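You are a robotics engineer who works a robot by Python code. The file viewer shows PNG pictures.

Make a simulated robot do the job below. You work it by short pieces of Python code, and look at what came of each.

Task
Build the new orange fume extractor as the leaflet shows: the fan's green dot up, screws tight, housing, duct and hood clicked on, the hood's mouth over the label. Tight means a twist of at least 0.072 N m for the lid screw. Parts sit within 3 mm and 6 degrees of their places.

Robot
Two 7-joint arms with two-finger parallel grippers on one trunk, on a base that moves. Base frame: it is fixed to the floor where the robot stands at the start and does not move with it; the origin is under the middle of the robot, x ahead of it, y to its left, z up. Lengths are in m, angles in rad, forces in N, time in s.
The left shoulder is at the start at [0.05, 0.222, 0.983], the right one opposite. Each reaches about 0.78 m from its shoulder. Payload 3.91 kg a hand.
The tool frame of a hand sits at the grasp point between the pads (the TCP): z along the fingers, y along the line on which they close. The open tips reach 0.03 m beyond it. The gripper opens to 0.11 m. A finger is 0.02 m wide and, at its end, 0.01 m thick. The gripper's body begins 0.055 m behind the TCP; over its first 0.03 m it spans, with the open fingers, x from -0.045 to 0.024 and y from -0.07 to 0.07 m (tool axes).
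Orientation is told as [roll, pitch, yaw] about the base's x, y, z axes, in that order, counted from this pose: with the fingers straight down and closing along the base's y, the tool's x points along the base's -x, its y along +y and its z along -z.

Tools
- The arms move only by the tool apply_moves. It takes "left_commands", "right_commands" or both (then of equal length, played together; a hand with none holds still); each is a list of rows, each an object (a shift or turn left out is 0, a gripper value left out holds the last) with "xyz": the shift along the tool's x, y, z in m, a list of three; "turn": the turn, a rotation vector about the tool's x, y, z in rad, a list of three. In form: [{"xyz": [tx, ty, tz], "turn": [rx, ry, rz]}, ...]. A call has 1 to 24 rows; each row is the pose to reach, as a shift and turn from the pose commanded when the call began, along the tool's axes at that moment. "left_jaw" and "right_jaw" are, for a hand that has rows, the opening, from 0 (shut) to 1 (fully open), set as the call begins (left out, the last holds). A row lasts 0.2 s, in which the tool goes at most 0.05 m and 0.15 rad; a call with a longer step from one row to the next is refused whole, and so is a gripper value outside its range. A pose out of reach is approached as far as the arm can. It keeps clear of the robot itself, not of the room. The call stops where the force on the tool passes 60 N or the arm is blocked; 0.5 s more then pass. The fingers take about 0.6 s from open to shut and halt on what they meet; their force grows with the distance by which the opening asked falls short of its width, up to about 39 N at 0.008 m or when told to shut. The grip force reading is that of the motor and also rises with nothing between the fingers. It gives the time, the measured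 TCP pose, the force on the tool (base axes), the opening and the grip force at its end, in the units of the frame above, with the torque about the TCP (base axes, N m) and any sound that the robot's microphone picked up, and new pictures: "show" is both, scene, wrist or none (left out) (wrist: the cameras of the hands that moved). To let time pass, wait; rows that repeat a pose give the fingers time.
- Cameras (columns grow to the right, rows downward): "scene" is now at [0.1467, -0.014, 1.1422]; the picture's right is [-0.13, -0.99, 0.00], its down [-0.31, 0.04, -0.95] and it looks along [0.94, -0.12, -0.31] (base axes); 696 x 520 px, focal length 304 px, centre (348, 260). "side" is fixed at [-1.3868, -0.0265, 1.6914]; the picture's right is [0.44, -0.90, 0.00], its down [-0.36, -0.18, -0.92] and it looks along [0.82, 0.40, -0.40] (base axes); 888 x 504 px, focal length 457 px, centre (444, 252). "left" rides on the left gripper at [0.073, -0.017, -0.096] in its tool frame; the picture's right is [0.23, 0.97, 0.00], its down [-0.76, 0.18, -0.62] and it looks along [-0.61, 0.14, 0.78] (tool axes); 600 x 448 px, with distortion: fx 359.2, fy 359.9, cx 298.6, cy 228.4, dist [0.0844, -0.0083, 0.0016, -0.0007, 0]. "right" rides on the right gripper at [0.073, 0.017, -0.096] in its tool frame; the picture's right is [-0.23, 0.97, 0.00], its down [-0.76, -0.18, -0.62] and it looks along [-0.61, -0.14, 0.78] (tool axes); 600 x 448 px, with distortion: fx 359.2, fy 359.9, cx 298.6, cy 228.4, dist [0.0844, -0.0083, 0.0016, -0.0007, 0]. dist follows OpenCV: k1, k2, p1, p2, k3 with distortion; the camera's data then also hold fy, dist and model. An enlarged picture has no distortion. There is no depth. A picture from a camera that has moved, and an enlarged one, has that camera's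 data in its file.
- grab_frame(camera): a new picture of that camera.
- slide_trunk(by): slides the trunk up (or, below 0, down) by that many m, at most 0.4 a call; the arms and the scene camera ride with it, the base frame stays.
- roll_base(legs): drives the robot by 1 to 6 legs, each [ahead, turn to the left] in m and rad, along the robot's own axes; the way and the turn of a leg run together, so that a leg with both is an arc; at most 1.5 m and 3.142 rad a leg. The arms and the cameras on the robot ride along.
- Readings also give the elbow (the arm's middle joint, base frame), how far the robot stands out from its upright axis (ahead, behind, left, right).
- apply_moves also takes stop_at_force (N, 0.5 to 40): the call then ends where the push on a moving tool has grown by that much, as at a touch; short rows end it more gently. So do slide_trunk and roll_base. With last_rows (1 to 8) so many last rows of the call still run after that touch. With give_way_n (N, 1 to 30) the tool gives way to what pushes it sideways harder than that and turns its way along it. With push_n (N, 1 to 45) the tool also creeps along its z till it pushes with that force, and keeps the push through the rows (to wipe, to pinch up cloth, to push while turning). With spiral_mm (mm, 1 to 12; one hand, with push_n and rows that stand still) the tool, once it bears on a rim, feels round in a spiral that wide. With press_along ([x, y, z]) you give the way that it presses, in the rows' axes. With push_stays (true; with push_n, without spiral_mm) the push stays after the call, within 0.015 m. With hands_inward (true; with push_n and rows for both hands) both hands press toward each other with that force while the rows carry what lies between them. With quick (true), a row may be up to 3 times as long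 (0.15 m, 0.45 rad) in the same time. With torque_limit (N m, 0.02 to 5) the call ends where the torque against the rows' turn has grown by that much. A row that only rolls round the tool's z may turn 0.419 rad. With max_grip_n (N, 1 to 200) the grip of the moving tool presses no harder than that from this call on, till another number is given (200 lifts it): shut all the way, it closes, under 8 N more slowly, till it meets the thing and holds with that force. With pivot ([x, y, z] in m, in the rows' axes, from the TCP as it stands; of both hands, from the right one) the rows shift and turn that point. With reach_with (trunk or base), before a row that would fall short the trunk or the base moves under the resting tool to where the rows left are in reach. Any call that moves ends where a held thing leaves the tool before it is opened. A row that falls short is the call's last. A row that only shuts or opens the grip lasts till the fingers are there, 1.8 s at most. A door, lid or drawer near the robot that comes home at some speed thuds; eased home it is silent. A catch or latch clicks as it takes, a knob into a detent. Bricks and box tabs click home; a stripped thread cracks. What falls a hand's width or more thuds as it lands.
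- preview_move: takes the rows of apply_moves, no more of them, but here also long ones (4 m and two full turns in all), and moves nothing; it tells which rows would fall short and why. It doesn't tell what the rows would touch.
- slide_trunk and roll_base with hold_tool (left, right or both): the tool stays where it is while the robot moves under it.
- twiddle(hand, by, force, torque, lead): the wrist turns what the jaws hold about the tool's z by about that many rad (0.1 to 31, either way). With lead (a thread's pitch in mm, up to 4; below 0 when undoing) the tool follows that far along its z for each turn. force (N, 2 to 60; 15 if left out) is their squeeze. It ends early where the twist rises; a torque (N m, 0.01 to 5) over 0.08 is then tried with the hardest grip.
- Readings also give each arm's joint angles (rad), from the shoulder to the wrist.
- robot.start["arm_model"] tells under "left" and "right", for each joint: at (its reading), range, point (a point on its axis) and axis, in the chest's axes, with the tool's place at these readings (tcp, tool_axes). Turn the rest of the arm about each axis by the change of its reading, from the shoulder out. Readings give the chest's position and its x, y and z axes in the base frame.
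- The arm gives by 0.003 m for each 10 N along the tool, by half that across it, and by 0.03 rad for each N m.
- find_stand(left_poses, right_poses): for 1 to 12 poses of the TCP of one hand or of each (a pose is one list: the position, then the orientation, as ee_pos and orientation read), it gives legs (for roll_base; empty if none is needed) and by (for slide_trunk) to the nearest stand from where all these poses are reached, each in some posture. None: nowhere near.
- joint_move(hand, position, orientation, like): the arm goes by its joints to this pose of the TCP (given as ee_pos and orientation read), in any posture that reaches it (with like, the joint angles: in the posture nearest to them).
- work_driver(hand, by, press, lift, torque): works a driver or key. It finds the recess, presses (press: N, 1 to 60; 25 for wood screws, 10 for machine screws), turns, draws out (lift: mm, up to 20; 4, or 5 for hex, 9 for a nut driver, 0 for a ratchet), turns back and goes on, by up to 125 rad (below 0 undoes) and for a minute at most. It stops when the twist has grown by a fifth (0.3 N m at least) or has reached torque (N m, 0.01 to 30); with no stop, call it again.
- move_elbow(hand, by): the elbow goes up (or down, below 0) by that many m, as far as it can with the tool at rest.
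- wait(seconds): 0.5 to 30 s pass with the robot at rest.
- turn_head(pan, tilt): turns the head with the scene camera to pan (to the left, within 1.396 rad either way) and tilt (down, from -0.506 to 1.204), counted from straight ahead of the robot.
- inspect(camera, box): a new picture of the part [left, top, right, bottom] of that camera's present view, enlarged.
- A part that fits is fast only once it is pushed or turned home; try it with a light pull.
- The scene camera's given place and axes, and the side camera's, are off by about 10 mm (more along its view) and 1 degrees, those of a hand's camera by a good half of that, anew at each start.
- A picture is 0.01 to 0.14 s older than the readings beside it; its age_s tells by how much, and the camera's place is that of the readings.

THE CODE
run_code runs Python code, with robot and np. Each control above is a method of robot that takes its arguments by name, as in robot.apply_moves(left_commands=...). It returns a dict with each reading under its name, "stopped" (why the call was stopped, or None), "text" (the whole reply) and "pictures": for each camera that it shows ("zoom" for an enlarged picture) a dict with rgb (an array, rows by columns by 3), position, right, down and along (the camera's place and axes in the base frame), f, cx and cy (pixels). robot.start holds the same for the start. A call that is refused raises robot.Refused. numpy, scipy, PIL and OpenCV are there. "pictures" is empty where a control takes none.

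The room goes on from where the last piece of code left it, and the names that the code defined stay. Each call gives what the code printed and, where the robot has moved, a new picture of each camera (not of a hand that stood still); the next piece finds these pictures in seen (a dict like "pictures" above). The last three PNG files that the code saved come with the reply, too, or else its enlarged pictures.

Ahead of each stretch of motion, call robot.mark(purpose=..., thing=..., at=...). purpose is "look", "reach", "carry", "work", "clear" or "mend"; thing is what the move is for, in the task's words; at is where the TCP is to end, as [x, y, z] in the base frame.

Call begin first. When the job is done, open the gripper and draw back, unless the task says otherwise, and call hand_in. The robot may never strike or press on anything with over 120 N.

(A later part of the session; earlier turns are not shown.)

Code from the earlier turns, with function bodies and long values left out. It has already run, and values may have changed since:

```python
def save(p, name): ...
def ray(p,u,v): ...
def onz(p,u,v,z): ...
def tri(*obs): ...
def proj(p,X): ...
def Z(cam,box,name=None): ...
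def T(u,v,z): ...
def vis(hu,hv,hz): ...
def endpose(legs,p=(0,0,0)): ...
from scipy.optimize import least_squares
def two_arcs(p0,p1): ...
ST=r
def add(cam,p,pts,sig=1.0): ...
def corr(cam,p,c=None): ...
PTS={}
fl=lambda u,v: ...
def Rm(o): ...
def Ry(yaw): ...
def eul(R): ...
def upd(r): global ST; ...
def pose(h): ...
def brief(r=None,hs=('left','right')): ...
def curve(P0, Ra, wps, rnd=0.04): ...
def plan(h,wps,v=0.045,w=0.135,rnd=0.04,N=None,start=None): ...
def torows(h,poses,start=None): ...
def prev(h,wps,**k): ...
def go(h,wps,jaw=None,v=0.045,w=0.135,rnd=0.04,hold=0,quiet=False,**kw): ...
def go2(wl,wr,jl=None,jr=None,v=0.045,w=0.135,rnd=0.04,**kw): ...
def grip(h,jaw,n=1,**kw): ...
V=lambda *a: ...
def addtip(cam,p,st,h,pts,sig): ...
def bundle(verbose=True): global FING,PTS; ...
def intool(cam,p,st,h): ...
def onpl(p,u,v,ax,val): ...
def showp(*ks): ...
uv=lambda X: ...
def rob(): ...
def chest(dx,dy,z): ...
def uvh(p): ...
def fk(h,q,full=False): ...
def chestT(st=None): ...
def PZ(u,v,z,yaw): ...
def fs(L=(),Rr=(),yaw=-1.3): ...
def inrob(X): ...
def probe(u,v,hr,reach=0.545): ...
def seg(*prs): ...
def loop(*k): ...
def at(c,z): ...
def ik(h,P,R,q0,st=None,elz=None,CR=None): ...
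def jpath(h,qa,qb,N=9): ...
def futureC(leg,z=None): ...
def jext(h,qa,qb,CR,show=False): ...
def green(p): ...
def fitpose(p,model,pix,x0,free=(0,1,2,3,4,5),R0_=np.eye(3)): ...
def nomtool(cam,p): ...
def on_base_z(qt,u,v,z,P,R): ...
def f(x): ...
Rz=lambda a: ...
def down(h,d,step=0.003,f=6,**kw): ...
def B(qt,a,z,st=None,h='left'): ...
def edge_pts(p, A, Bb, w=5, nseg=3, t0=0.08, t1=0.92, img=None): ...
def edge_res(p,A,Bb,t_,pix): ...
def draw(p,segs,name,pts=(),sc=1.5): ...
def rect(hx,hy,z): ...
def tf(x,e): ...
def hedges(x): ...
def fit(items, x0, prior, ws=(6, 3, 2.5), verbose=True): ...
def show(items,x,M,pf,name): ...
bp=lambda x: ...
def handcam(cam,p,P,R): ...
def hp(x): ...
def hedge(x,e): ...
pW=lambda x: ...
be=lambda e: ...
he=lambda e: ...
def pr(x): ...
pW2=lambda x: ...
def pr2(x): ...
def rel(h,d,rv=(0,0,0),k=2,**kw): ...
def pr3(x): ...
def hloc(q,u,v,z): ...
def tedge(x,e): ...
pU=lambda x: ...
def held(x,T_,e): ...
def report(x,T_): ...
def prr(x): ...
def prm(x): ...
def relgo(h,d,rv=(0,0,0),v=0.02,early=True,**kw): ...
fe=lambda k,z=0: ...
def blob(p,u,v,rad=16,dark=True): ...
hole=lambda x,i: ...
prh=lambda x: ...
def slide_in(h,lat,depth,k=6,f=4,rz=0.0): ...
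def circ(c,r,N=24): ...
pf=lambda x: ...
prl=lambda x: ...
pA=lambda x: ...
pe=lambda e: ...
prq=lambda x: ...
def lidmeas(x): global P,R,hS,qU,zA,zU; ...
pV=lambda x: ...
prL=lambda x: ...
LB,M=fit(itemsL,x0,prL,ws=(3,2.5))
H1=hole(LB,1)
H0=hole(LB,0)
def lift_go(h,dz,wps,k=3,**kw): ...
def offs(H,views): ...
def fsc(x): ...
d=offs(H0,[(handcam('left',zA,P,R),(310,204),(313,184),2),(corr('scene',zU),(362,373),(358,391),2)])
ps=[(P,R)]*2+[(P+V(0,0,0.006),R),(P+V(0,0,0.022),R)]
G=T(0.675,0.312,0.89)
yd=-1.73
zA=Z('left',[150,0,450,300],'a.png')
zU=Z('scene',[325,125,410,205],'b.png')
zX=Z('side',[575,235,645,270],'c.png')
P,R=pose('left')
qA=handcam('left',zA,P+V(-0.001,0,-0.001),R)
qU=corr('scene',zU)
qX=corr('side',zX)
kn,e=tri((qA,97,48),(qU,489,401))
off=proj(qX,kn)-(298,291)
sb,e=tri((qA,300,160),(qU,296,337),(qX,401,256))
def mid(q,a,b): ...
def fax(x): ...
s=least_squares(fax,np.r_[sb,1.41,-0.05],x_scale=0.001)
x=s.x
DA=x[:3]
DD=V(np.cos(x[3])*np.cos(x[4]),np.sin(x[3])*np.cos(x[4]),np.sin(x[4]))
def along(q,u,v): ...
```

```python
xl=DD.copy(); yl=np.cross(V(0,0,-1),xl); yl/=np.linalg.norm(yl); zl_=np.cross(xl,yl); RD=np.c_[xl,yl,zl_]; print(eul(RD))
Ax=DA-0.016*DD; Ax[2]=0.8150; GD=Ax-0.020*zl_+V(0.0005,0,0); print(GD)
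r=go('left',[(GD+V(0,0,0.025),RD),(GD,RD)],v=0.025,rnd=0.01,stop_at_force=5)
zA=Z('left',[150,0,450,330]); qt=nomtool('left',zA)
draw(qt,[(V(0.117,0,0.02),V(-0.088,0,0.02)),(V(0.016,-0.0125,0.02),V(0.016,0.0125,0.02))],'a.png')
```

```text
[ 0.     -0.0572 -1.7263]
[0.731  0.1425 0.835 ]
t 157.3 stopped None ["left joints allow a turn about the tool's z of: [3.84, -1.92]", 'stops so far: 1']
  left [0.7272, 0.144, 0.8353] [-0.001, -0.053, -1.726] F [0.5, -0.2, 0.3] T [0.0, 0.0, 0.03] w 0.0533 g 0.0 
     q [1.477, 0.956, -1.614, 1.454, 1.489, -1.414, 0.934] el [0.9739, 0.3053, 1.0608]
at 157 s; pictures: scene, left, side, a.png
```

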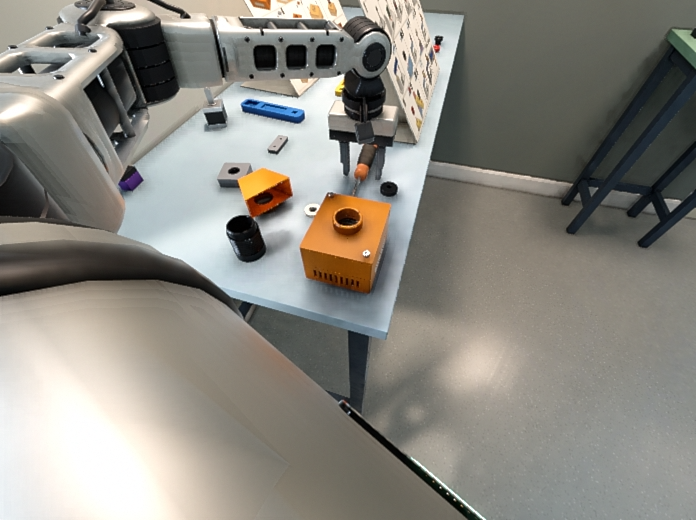

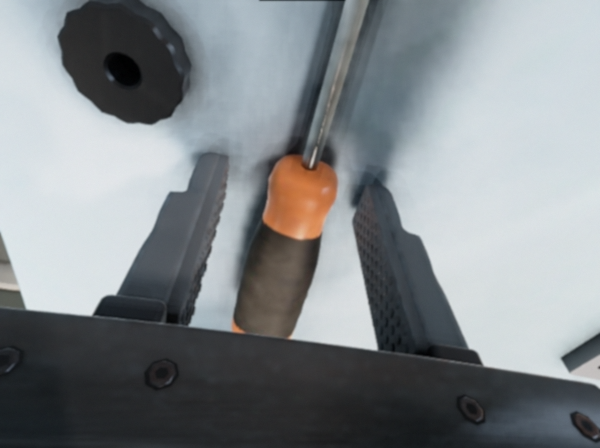

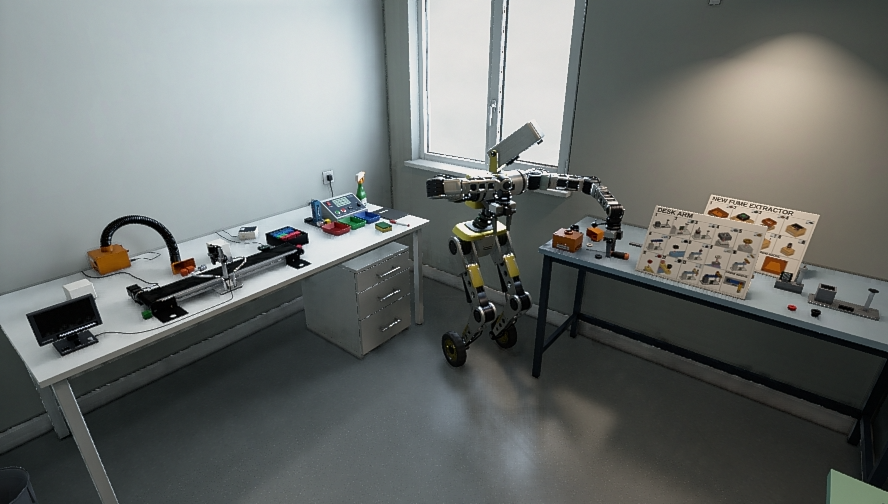

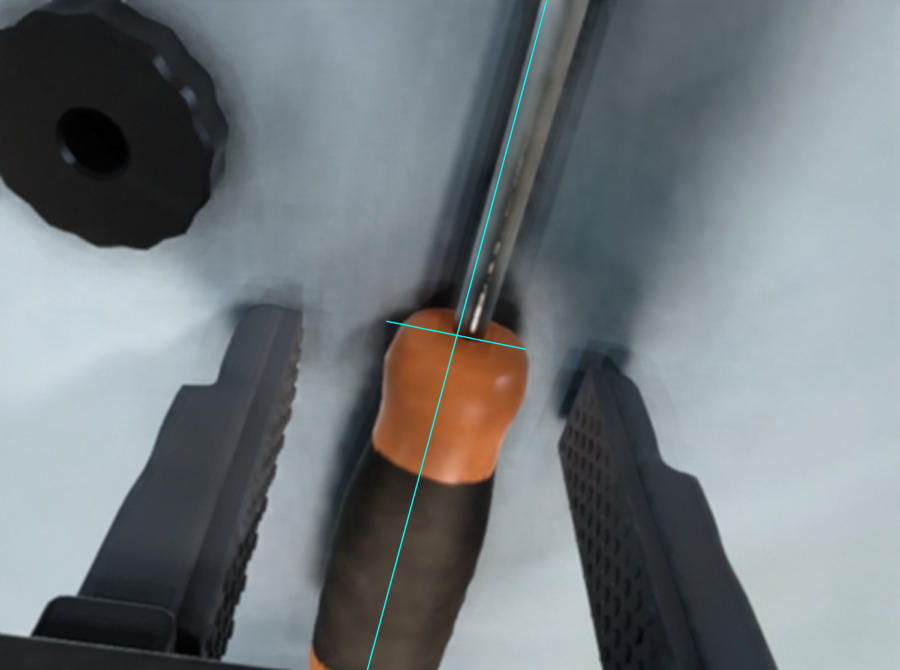

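```python
r=upd(robot.apply_moves(left_commands=[dict(xyz=[0,0.0018,0])]*3,left_jaw=0.0,max_grip_n=35)); brief(r,('left',))
DRVP,DRVR=pose('left')
zA=Z('left',[150,0,450,330]); qt=nomtool('left',zA)
draw(qt,[(V(0.117,0,0.02),V(-0.088,0,0.02)),(V(0.016,-0.0125,0.02),V(0.016,0.0125,0.02))],'a.png')
def handover(dx=0.38,dy=0.03,z=1.05,a=np.pi/4,back=0.0):
    Rc=Rz(rob()[2]); xL=Rc@V(0,np.sin(a),-np.cos(a)); zL=Rc@V(0,-np.cos(a),-np.sin(a)); RL=np.c_[xL,np.cross(zL,xL),zL]
    PL=chest(dx,dy,z); xR=Rc@V(-1,0,0); RRr=np.c_[xR,np.cross(xL,xR),xL]
    return PL,RL,PL+RL@V(-0.053-back,0,0.020),RRr
PL,RL,PRh,RRh=handover(back=0.085)
P,R=pose('left')
wl=[(P+V(0,0,0.14),R),(PL,RL)]; wr=[(PRh,RRh)]
N=len(plan('left',wl,rnd=0.05)); pl=plan('left',wl,rnd=0.05); pr_=plan('right',wr,N=N); print(N,PL,PRh)
_,_,PRg,_=handover()
ext=plan('right',[(PRg,RRh)],start=pr_[-1],N=3)
print(robot.preview_move(left_commands=torows('left',pl+[pl[-1]]*3),right_commands=torows('right',pr_+ext))['text'])
for h,Pp,Rr in(('left',PL,RL),('right',PRg,RRh)):
    qb,e=ik(h,Pp,Rr,ST[h+'_joint angles'],elz=1.12); print(h,qb.round(2),round(e,3))
print([tuple(np.round(uv(p+r_@V(0.117,0,0.02)),2)) for p,r_ in pl])
```

```text
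t 158.4 stopped None ["left joints allow a turn about the tool's z of: [3.84, -2.094]", 'stops so far: 1']
  left [0.7299, 0.1432, 0.8363] [-0.001, -0.058, -1.72] F [-0.4, -0.2, 0.2] T [-0.01, 0.02, 0.02] w 0.0267 g 22.4 
     q [1.477, 0.963, -1.613, 1.461, 1.482, -1.414, 0.942] el [0.9747, 0.3028, 1.0596]
20 [0.5412 0.4188 1.05  ] [0.4477 0.4801 1.1334]
every row is in reach
left [ 1.74  0.8  -1.4   2.    2.07 -1.04 -0.38] 0.0
right [ 1.72  0.75 -1.31  1.96 -1.07  1.12 -1.91] 0.0
[(np.float64(0.66), np.float64(0.43), np.float64(0.83)), (np.float64(0.66), np.float64(0.43), np.float64(0.87)), (np.float64(0.66), np.float64(0.43), np.float64(0.92)), (np.float64(0.66), np.float64(0.44), np.float64(0.94)), (np.float64(0.66), np.float64(0.45), np.float64(0.95)), (np.float64(0.65), np.float64(0.46), np.float64(0.95)), (np.float64(0.65), np.float64(0.47), np.float64(0.95)), (np.float64(0.64), np.float64(0.48), np.float64(0.95)), (np.float64(0.64), np.float64(0.48), np.float64(0.95)), (np.float64(0.63), np.float64(0.49), np.float64(0.95)), (np.float64(0.62), np.float64(0.5), np.float64(0.95)), (np.float64(0.61), np.float64(0.5), np.float64(0.95)), (np.float64(0.6), np.float64(0.5), np.float64(0.95)), (np.float64(0.59), np.float64(0.5), np.float64(0.95)), (np.float64(0.57), np.float64(0.5), np.float64(0.95)), (np.float64(0.55), np.float64(0.51), np.float64(0.95)), (np.float64(0.54), np.float64(0.51), np.float64(0.95)), (np.float64(0.52), np.float64(0.51), np.float64(0.95)), (np.float64(0.5), np.float64(0.51), np.float64(0.95)), (np.float64(0.49), np.float64(0.51), np.float64(0.95))]
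at 158 s; pictures: scene, left, side, a.png
```

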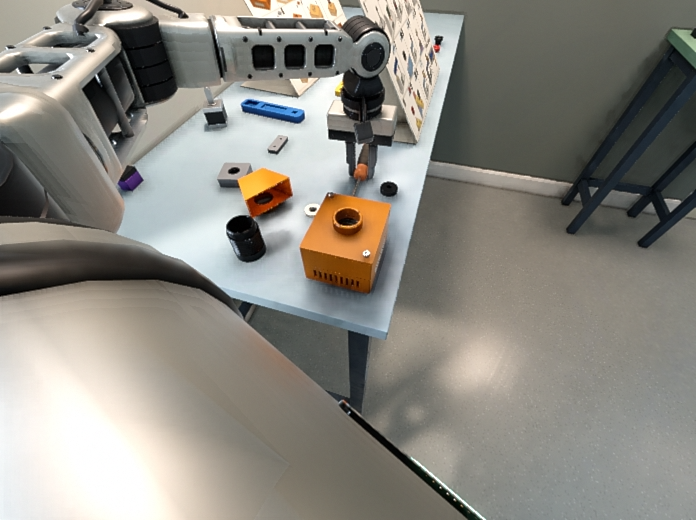

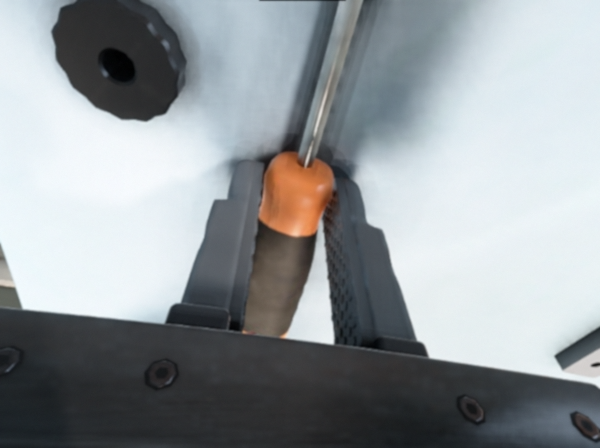

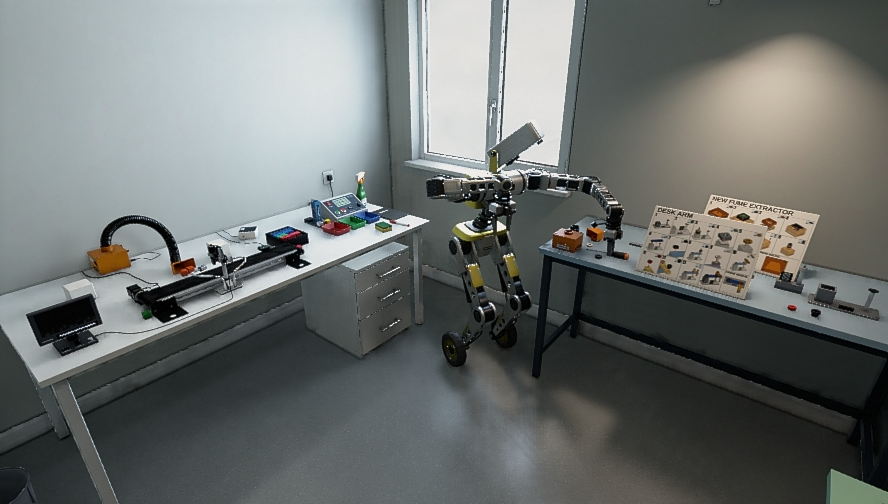

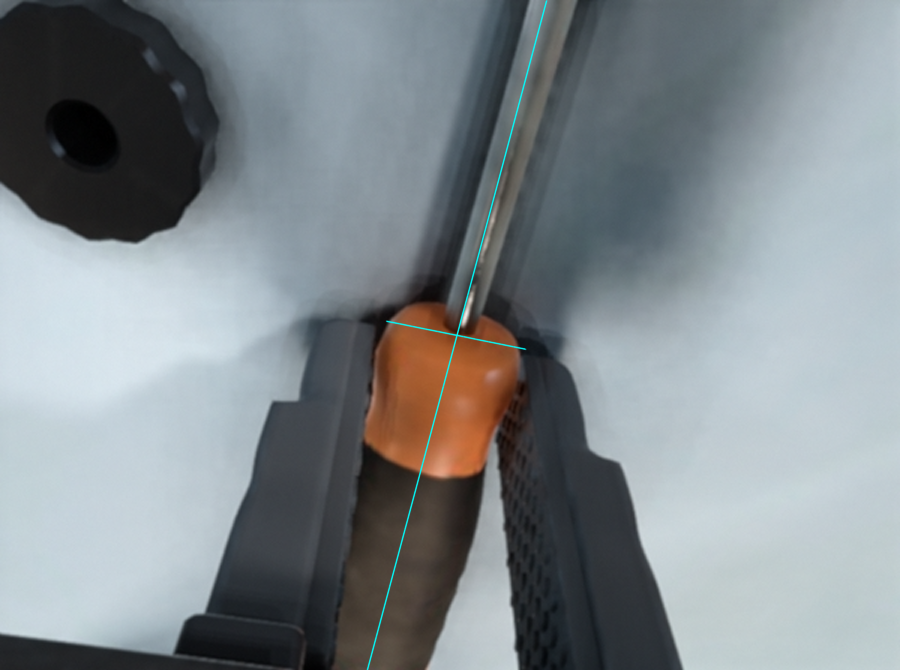

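```python
robot.mark(purpose='carry',thing='screwdriver',at=[float(a) for a in PL])
r=upd(robot.apply_moves(left_commands=torows('left',pl),right_commands=torows('right',pr_),right_jaw=0.5)); brief(r)
if not r['stopped']:
    r=upd(robot.slide_trunk(by=0.06))
    r=upd(robot.roll_base(legs=[[0,0.66]])); brief(r); print(uvh(rob()),r['chest position'])
    r=upd(robot.turn_head(pan=0.05,tilt=0.72))
```

```text
t 162.8 stopped None ["left joints allow a turn about the tool's z of: [2.793, -4.014]", "right joints allow a turn about the tool's z of: [5.76, -1.047]", 'stops so far: 1']
  left [0.5435, 0.4198, 1.0514] [-0.005, -0.788, 2.568] F [-0.5, -0.2, -1.0] T [-0.01, -0.03, 0.01] w 0.0263 g 34.4 
     q [1.578, 0.775, -1.199, 2.002, 1.979, -1.157, -0.319] el [0.9201, 0.2884, 1.0872]
  right [0.4466, 0.4799, 1.1321] [0.788, -0.003, -2.148] F [0.0, 0.3, -0.1] T [0.0, -0.01, 0.01] w 0.0553 g 0.1 
     q [1.986, 0.895, -1.443, 1.869, -0.789, 1.218, -2.089] el [0.2288, 0.8035, 1.1632]
t 166.4 stopped None ['stops so far: 1']
  left [0.7855, 0.3768, 1.1111] [-0.007, -0.787, -3.051] F [-1.0, -0.3, 0.1] T [-0.02, -0.01, 0.0] w 0.0263 g 34.5 
     q [1.569, 0.775, -1.192, 2.002, 1.974, -1.162, -0.316] el [1.1626, 0.5093, 1.146]
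  right [0.6729, 0.3676, 1.192] [0.788, -0.001, -1.486] F [-0.6, 0.9, -0.2] T [0.02, -0.01, -0.03] w 0.0553 g 0.1 
     q [1.99, 0.899, -1.449, 1.874, -0.789, 1.215, -2.091] el [0.2992, 0.4829, 1.2215]
[ 0.5249  0.9031 -1.257 ] [0.725, 0.7521, 1.1387]
at 168 s; pictures: scene, right, left, side
```

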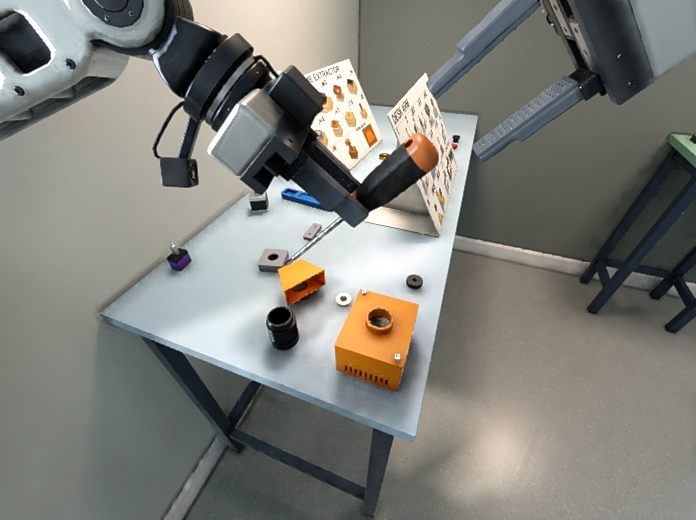

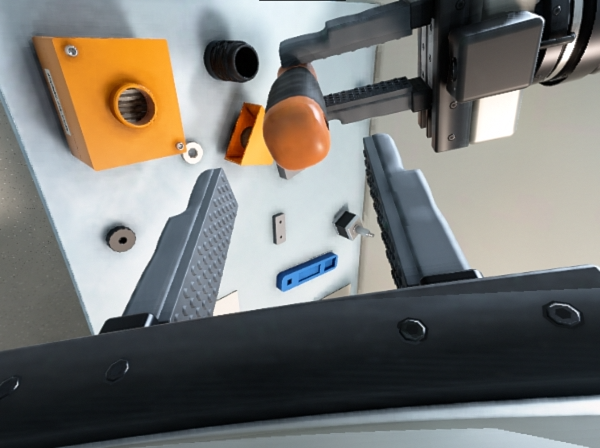

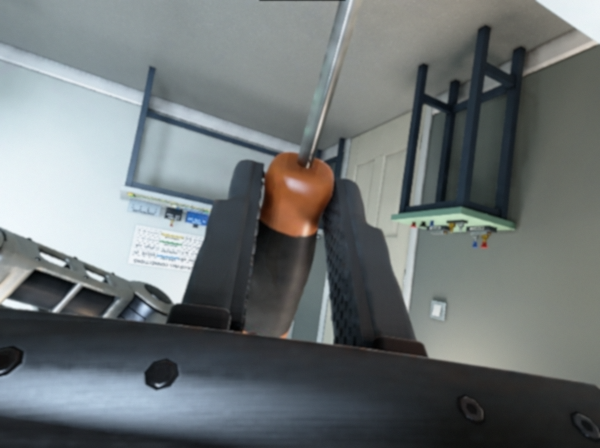

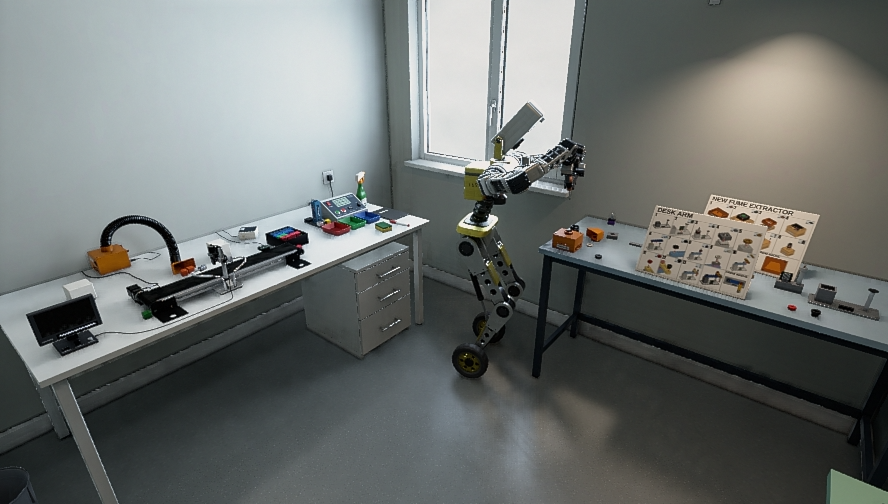

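```python
PLc,RLc=pose('left'); PRc,RRc=pose('right')
zU=Z('scene',[265,60,525,280]); qU=corr('scene',zU); zB=Z('right',[200,20,420,230]); qB=handcam('right',zB,PRc,RRc); zX=Z('side',[545,135,605,205]); qX=corr('side',zX)
axL=[(PLc+RLc@V(0.117,0,0.02),PLc+RLc@V(-0.088,0,0.02))]; axR=[(PRc,PRc+RRc@V(0,0,0.255))]
draw(qU,axL+axR,'a.png'); draw(qB,axL+axR,'b.png'); draw(qX,axL,'c.png',sc=1)
print(RLc.T@(PRc-PLc),RLc.T@RRc)
```

```text
[-0.1385 -0.0006  0.0256] [[ 0.0048 -0.0022  1.    ]
 [-1.     -0.0026  0.0048]
 [ 0.0026 -1.     -0.0022]]
at 168 s; pictures: a.png, b.png, c.png
```

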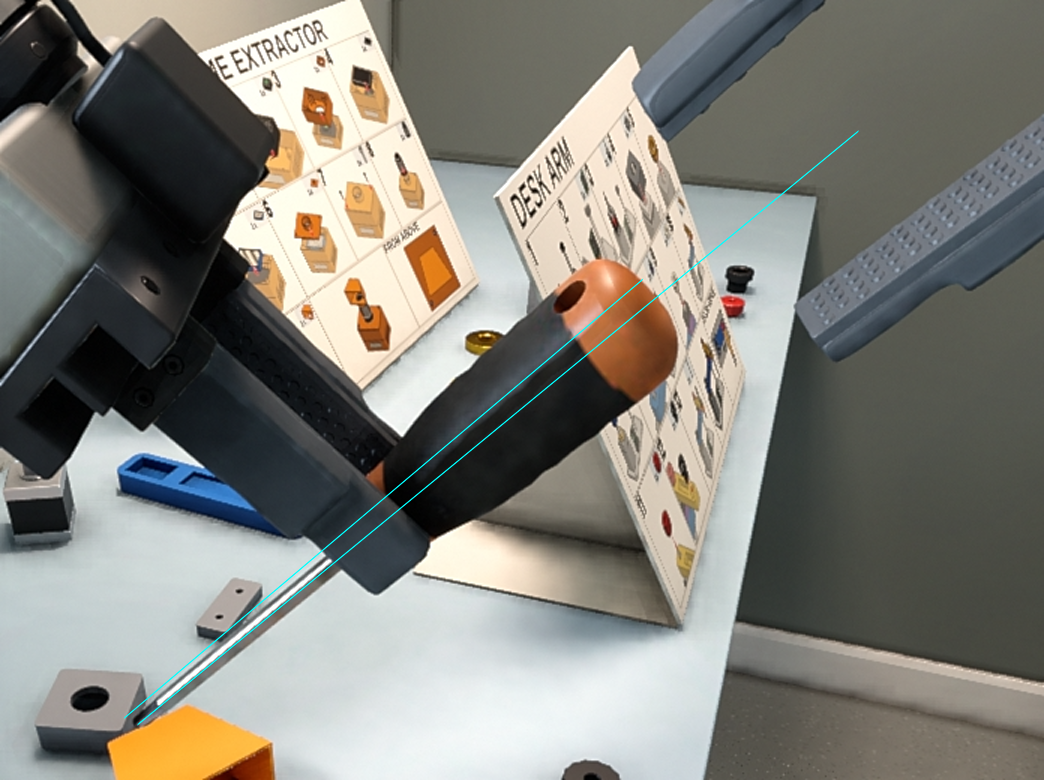

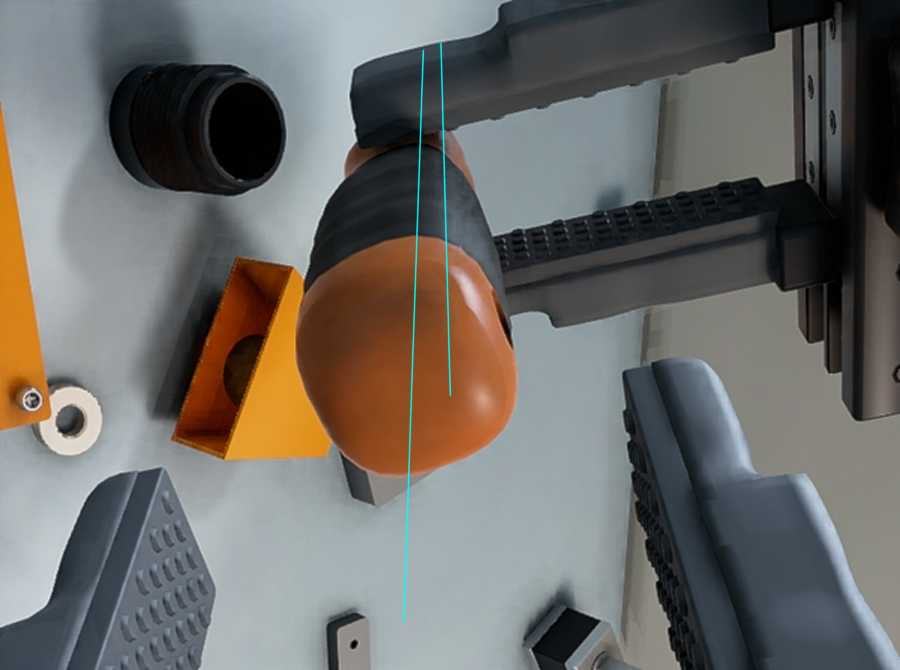

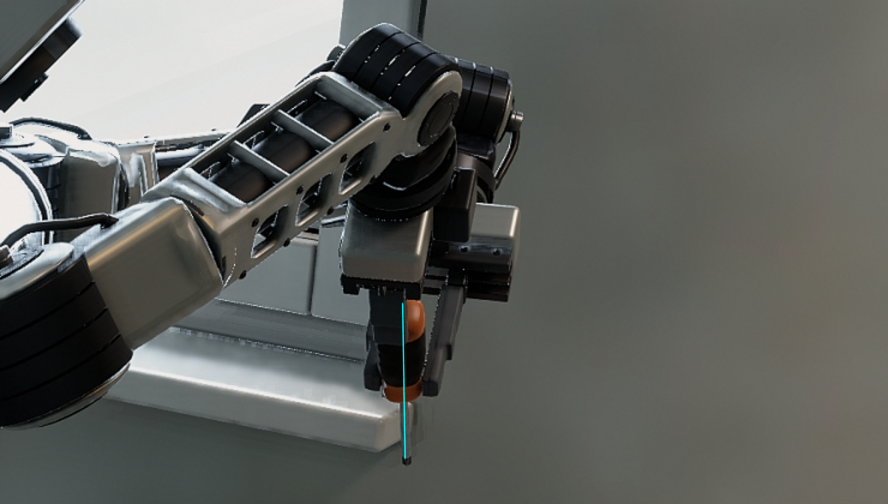

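```python
PRg=PRc+RRc@V(0,-0.001,0.0855)
robot.mark(purpose='reach',thing='screwdriver',at=[float(a) for a in PRg])
go('right',[(PRg,RRc)],v=0.03,hold=1)
PLc,RLc=pose('left'); PRc,RRc=pose('right'); print(RLc.T@(PRc-PLc),RLc.T@RRc)
zB=Z('right',[150,0,450,310]); qB=handcam('right',zB,PRc,RRc); axR=[(PRc+RRc@V(0,0,-0.035),PRc+RRc@V(0,0,0.17))]
draw(qB,axR,'a.png'); zA=Z('left',[190,130,410,350],'b.png'); zX=Z('side',[555,150,595,200],'c.png')
```

```text
t 169.3 stopped None ["right joints allow a turn about the tool's z of: [5.934, -1.047]", 'stops so far: 1']
  right [0.7329, 0.3726, 1.1286] [0.786, -0.001, -1.486] F [1.0, -0.7, 0.2] T [-0.01, 0.0, -0.02] w 0.0553 g 0.1 
     q [1.892, 0.775, -1.522, 1.967, -0.955, 0.995, -1.991] el [0.3287, 0.4549, 1.2117]
[-0.0509 -0.0011  0.027 ] [[ 0.0062 -0.0032  1.    ]
 [-1.     -0.0002  0.0062]
 [ 0.0002 -1.     -0.0032]]
at 169 s; pictures: scene, right, side, a.png, b.png, c.png
```

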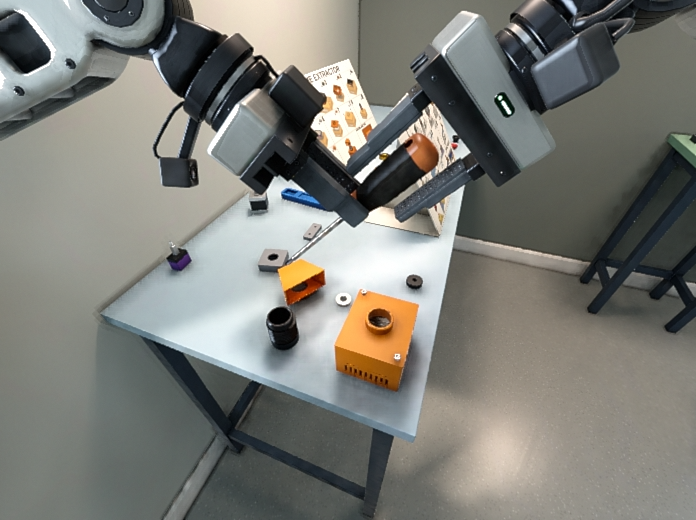

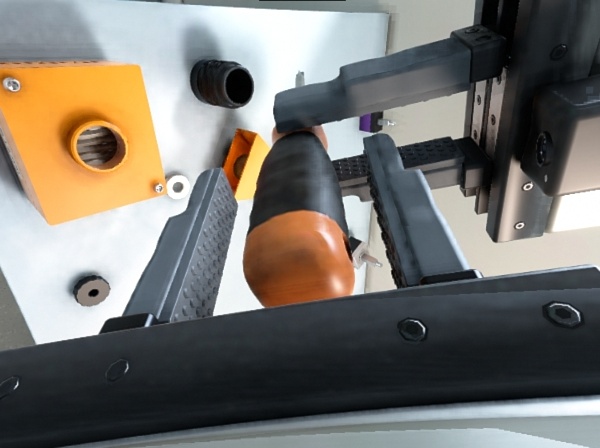

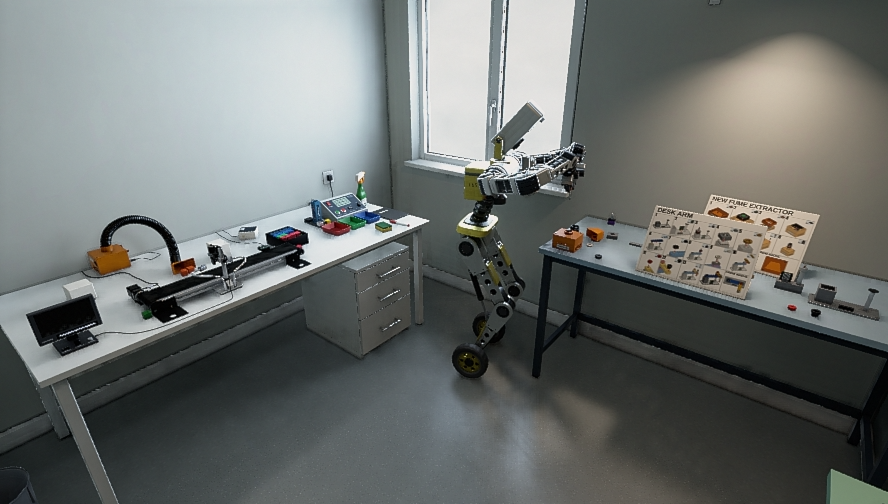

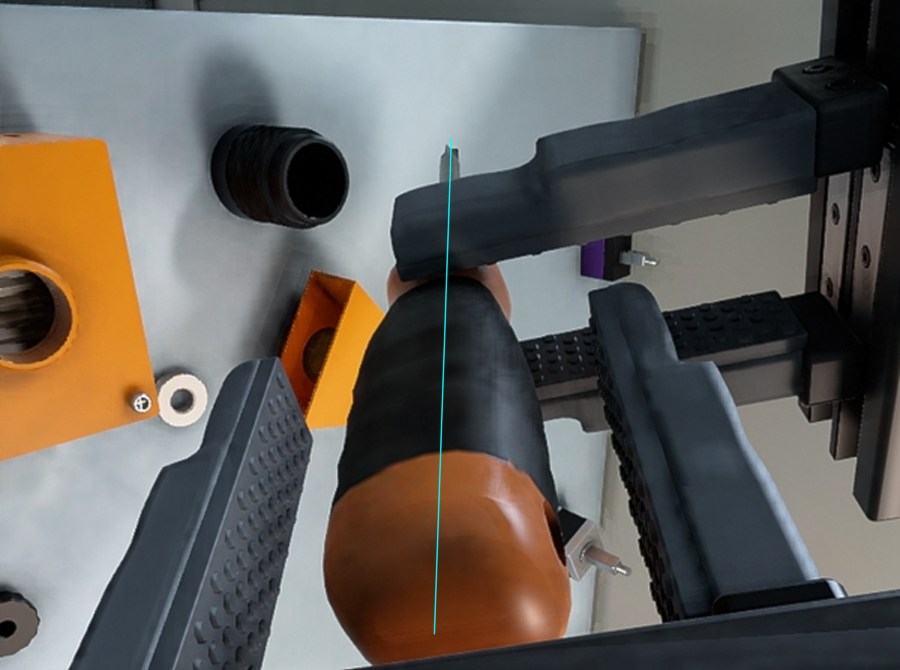

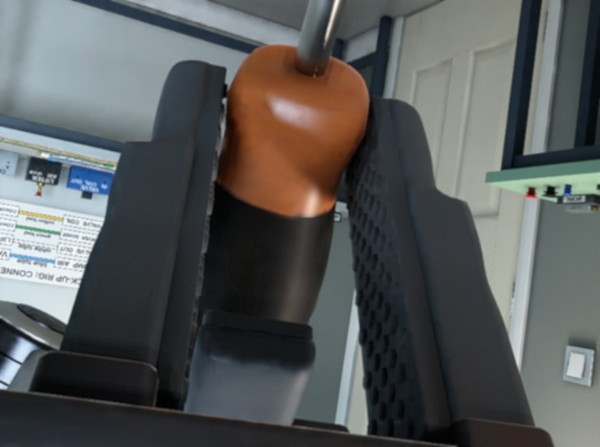

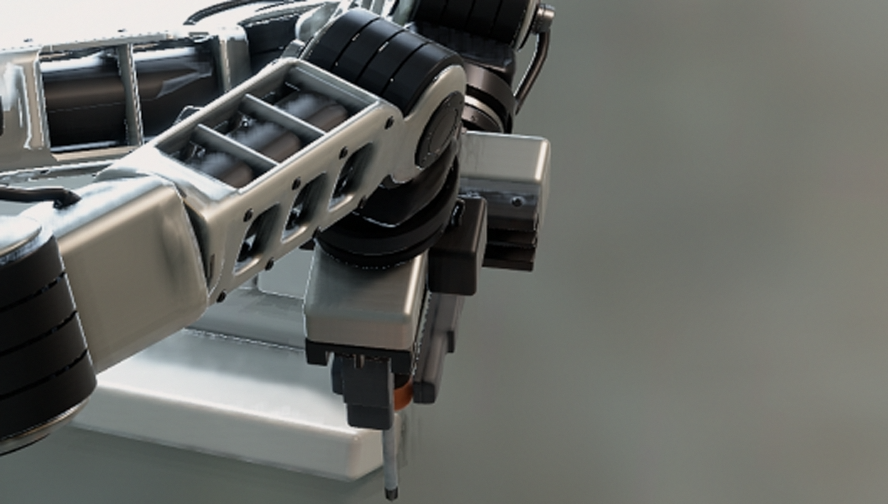

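```python
qt=nomtool('left',zA)
e1=onpl(qt,204,310,0,-0.021); e2=onpl(qt,311,323,0,-0.021); print(e1,e2,(e1+e2)/2)
print('shaft',onpl(qt,313,68,2,0.0245),onpl(qt,325,0,2,0.0245))
qf=nomtool('left',robot.grab_frame(camera='left')['pictures']['left']); print(onpl(qf,349,2,2,0.0245))
```

```text
[-0.021  -0.0104 -0.0045] [-0.021   0.0094 -0.0037] [-0.021  -0.0005 -0.0041]
shaft [0.0154 0.0015 0.0245] [0.0286 0.0004 0.0245]
[0.0666 0.0012 0.0245]
at 169 s; pictures: none, as the robot has not moved
```

```python
r=upd(robot.apply_moves(right_commands=[dict(xyz=[-0.0009,0.0005,0])]*5,right_jaw=0.0,max_grip_n=200)); brief(r)
HOV=(pose('left'),pose('right'))
if r['right_grasp_force']>30 and r['right_grip_width']>0.024:
    P,R=pose('left')
    robot.mark(purpose='clear',thing='screwdriver',at=[float(a) for a in P+R@V(0,0,-0.06)])
    r=upd(robot.apply_moves(left_commands=[dict(xyz=[0,0,z]) for z in (0,0,-0.012,-0.035,-0.055,-0.062)],left_jaw=0.55)); brief(r)
PRc,RRc=pose('right')
zB=Z('right',[200,40,400,310]); qB=handcam('right',zB,PRc,RRc); axR=[(PRc+RRc@V(0,0,-0.035),PRc+RRc@V(0,0,0.17))]
draw(qB,axR,'a.png'); zX=Z('side',[555,160,595,200],'c.png'); zU=Z('scene',[265,110,465,280]); draw(corr('scene',zU),axR,'b.png')
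```

```text
t 170.4 stopped None ["right joints allow a turn about the tool's z of: [5.934, -1.047]", 'stops so far: 1']
  left [0.788, 0.3764, 1.1114] [-0.007, -0.786, -3.049] F [0.0, 0.2, -2.3] T [-0.01, 0.0, 0.05] w 0.0264 g 33.2 
     q [1.569, 0.775, -1.192, 2.002, 1.974, -1.162, -0.316] el [1.1613, 0.5108, 1.146]
  right [0.7347, 0.3723, 1.1304] [0.788, -0.003, -1.484] F [0.5, -0.4, 0.4] T [0.02, -0.04, 0.0] w 0.0287 g 38.3 
     q [1.892, 0.771, -1.52, 1.96, -0.953, 0.998, -1.995] el [0.3337, 0.4548, 1.2116]
t 172.2 stopped None ["left joints allow a turn about the tool's z of: [2.793, -3.84]", 'stops so far: 1']
  left [0.8312, 0.3796, 1.1562] [-0.004, -0.787, -3.052] F [-0.1, 0.4, -0.6] T [0.02, -0.01, 0.02] w 0.0603 g 0.1 
     q [1.62, 0.86, -1.094, 1.951, 2.108, -1.3, -0.377] el [1.1791, 0.5308, 1.1578]
  right [0.7348, 0.3722, 1.13] [0.789, -0.002, -1.484] F [0.5, 1.0, 0.3] T [0.0, 0.04, 0.01] w 0.0287 g 39.1 
     q [1.892, 0.771, -1.52, 1.96, -0.953, 0.998, -1.993] el [0.3345, 0.4554, 1.2077]
at 172 s; pictures: scene, right, left, side, a.png, c.png, b.png
```

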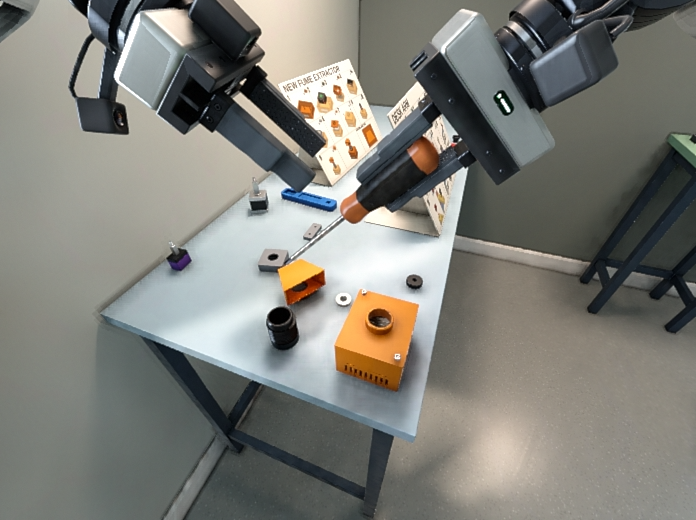

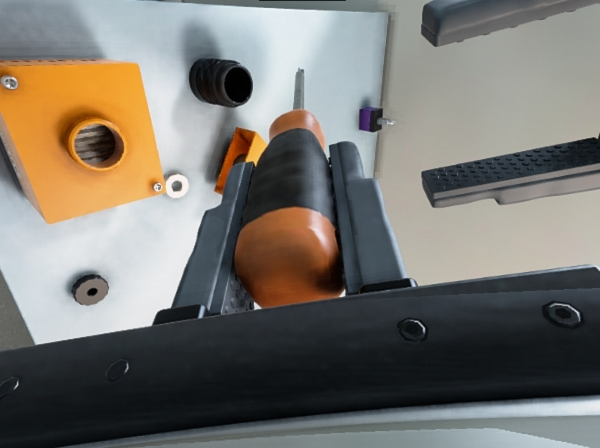

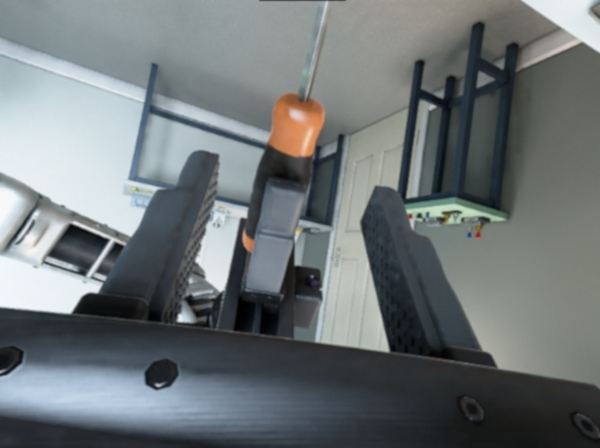

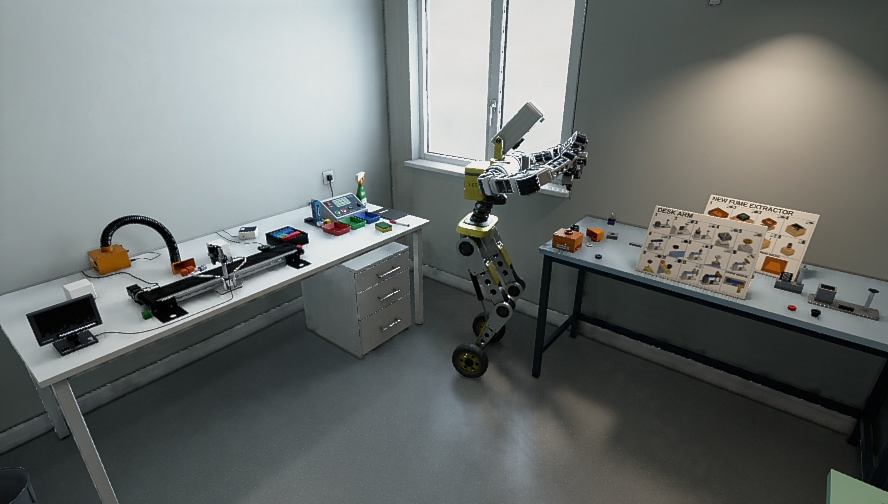

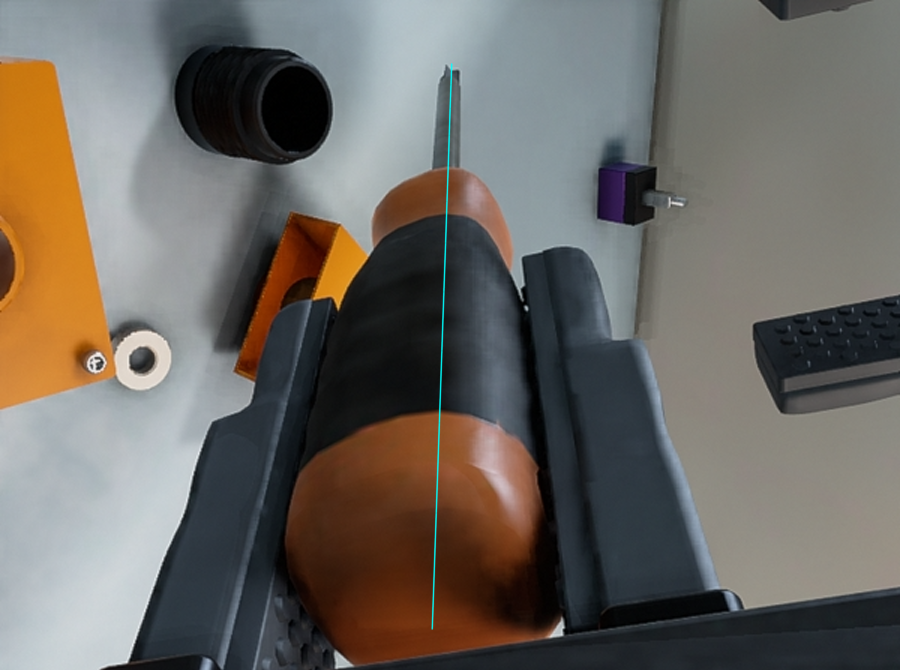

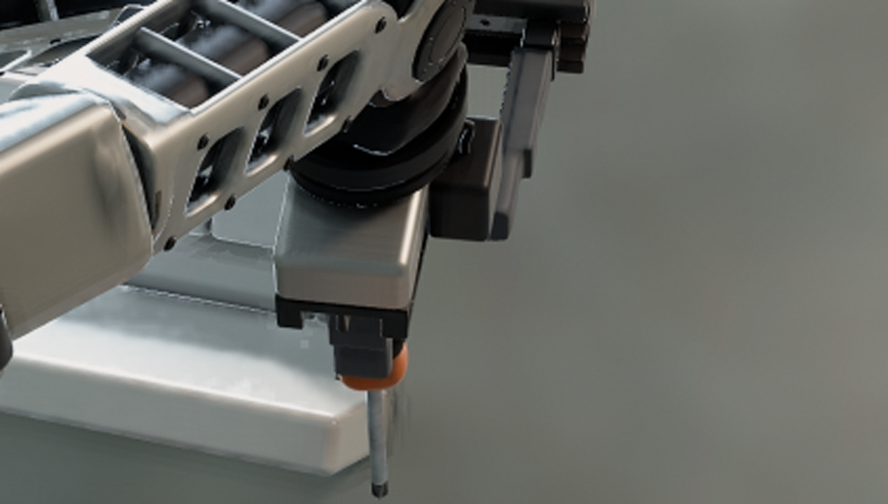

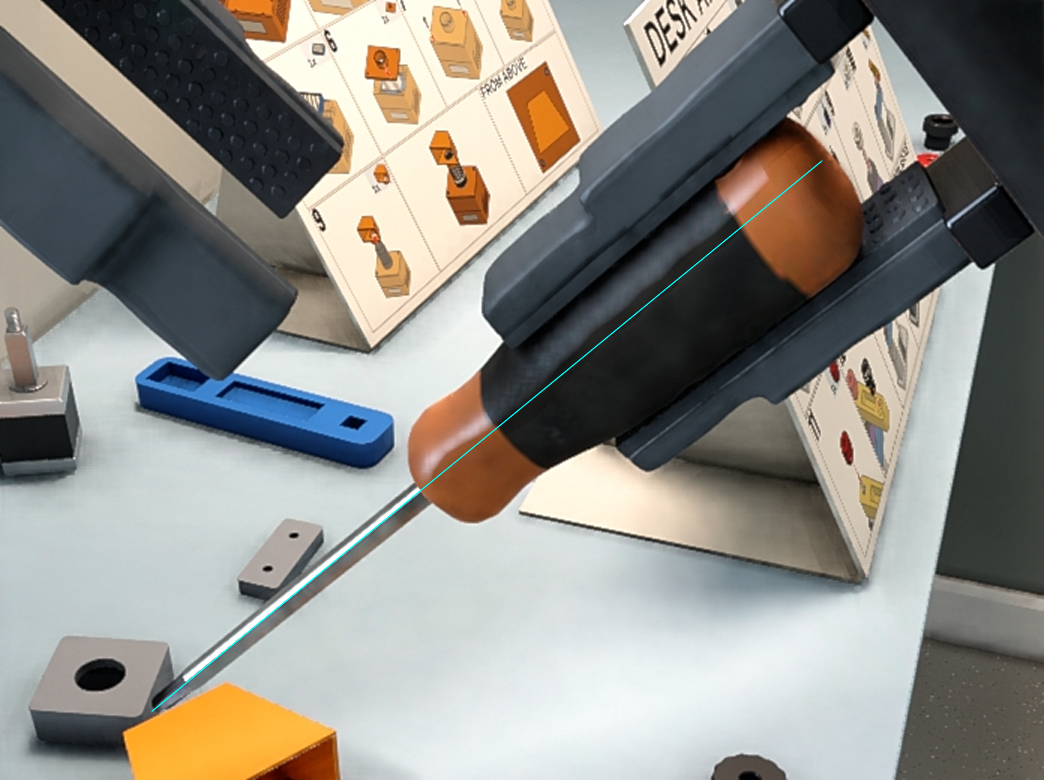

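```python
import inspect as _i
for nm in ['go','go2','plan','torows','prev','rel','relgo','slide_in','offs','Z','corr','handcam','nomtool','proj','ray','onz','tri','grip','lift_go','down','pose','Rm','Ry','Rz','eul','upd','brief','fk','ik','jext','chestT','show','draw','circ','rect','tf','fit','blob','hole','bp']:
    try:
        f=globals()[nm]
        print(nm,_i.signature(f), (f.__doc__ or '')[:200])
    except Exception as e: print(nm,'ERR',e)
print({k:(v if k not in('pictures','text') else '..') for k,v in ST.items()})
from PIL import Image
s=robot.grab_frame(camera='scene')['pictures']['scene']; Image.fromarray(s['rgb']).save('a.png')
s2=robot.grab_frame(camera='right')['pictures']['right']; Image.fromarray(s2['rgb']).save('b.png')
s3=robot.grab_frame(camera='side')['pictures']['side']; Image.fromarray(s3['rgb']).save('c.png')
```

```text
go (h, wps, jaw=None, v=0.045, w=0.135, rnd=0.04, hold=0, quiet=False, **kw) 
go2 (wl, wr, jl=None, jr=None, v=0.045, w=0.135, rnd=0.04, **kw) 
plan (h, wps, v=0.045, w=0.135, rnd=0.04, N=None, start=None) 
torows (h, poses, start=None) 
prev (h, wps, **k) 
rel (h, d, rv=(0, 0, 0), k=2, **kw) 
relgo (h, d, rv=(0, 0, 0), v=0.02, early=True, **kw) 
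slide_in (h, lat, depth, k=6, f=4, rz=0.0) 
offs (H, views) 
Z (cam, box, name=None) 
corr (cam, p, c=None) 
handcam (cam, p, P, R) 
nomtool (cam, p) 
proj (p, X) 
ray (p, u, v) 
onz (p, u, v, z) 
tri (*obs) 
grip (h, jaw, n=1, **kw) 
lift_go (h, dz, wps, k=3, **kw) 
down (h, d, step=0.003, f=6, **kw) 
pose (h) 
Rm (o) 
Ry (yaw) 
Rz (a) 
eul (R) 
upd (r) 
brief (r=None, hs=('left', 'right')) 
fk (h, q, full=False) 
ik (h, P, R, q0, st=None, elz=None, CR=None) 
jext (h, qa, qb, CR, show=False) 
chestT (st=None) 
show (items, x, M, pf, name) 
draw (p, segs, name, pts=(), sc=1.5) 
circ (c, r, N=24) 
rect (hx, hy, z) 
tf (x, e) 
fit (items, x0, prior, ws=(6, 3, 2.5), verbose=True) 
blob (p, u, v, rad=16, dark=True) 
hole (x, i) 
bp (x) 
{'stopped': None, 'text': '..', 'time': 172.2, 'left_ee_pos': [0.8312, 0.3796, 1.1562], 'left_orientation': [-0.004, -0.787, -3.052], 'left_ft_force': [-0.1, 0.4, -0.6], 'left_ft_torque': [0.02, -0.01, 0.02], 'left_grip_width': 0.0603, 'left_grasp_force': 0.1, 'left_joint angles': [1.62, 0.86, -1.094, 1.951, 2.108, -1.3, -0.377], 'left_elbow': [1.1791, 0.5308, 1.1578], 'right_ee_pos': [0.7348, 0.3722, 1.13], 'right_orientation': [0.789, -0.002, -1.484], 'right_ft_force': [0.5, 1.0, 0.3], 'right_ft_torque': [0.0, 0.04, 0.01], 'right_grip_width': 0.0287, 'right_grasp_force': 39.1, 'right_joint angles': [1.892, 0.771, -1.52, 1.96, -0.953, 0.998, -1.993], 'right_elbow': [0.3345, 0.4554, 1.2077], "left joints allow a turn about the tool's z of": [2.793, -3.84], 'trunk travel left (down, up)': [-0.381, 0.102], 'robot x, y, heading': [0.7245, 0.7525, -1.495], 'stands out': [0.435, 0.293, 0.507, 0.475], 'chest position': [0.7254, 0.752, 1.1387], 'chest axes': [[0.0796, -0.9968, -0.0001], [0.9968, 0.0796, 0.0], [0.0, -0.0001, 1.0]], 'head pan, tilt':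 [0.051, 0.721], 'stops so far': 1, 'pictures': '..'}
at 172 s; pictures: a.png, b.png, c.png
```

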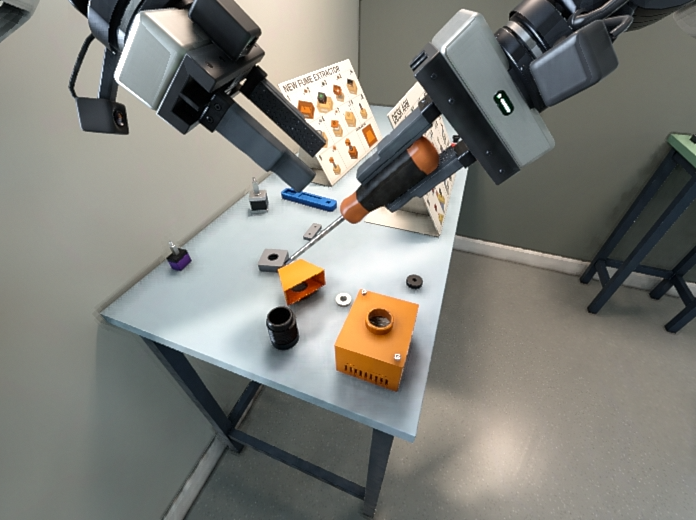

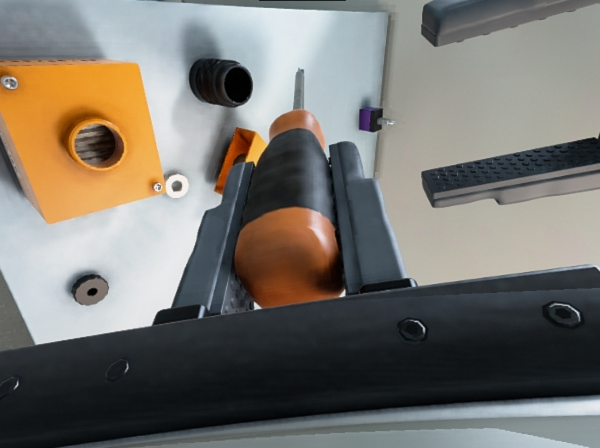

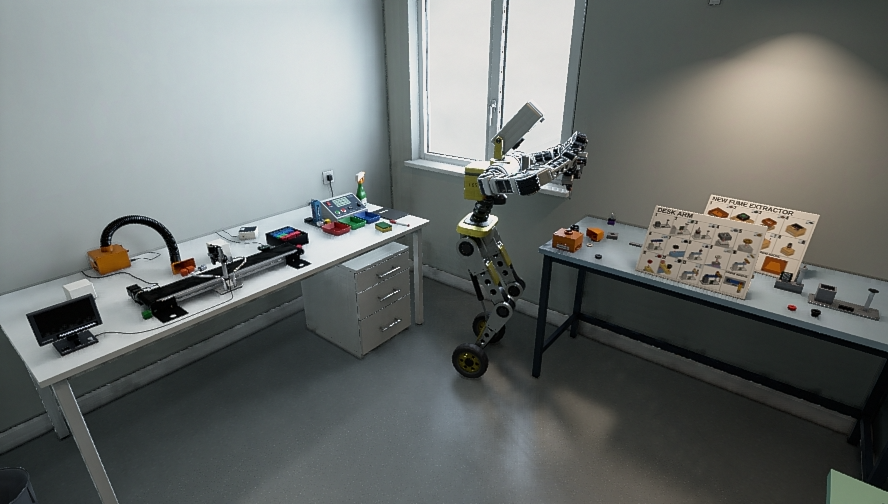

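```python
zs=Z('scene',(325,275,435,395),'a.png')
zr=Z('right',(0,50,200,230),'b.png')
zl=robot.grab_frame(camera='left')['pictures']['left']; Image.fromarray(zl['rgb']).save('c.png')
for cam,z in(('scene',zs),('right',zr)):
    q=corr(cam,z); print(cam,z['rgb'].shape,[proj(q,at(H,0.882)).round(1) for H in(H0,H1)],proj(q,at(LB[:3],0.8886)).round(1))
```

```text
scene (520, 696, 3) [array([420.1, 349.5]), array([277.7,  68.6])] [343.1 183.5]
right (447, 600, 3) [array([73.6, 83.9]), array([409.2, 334.3])] [273.7 232. ]
at 172 s; pictures: a.png, b.png, c.png
```

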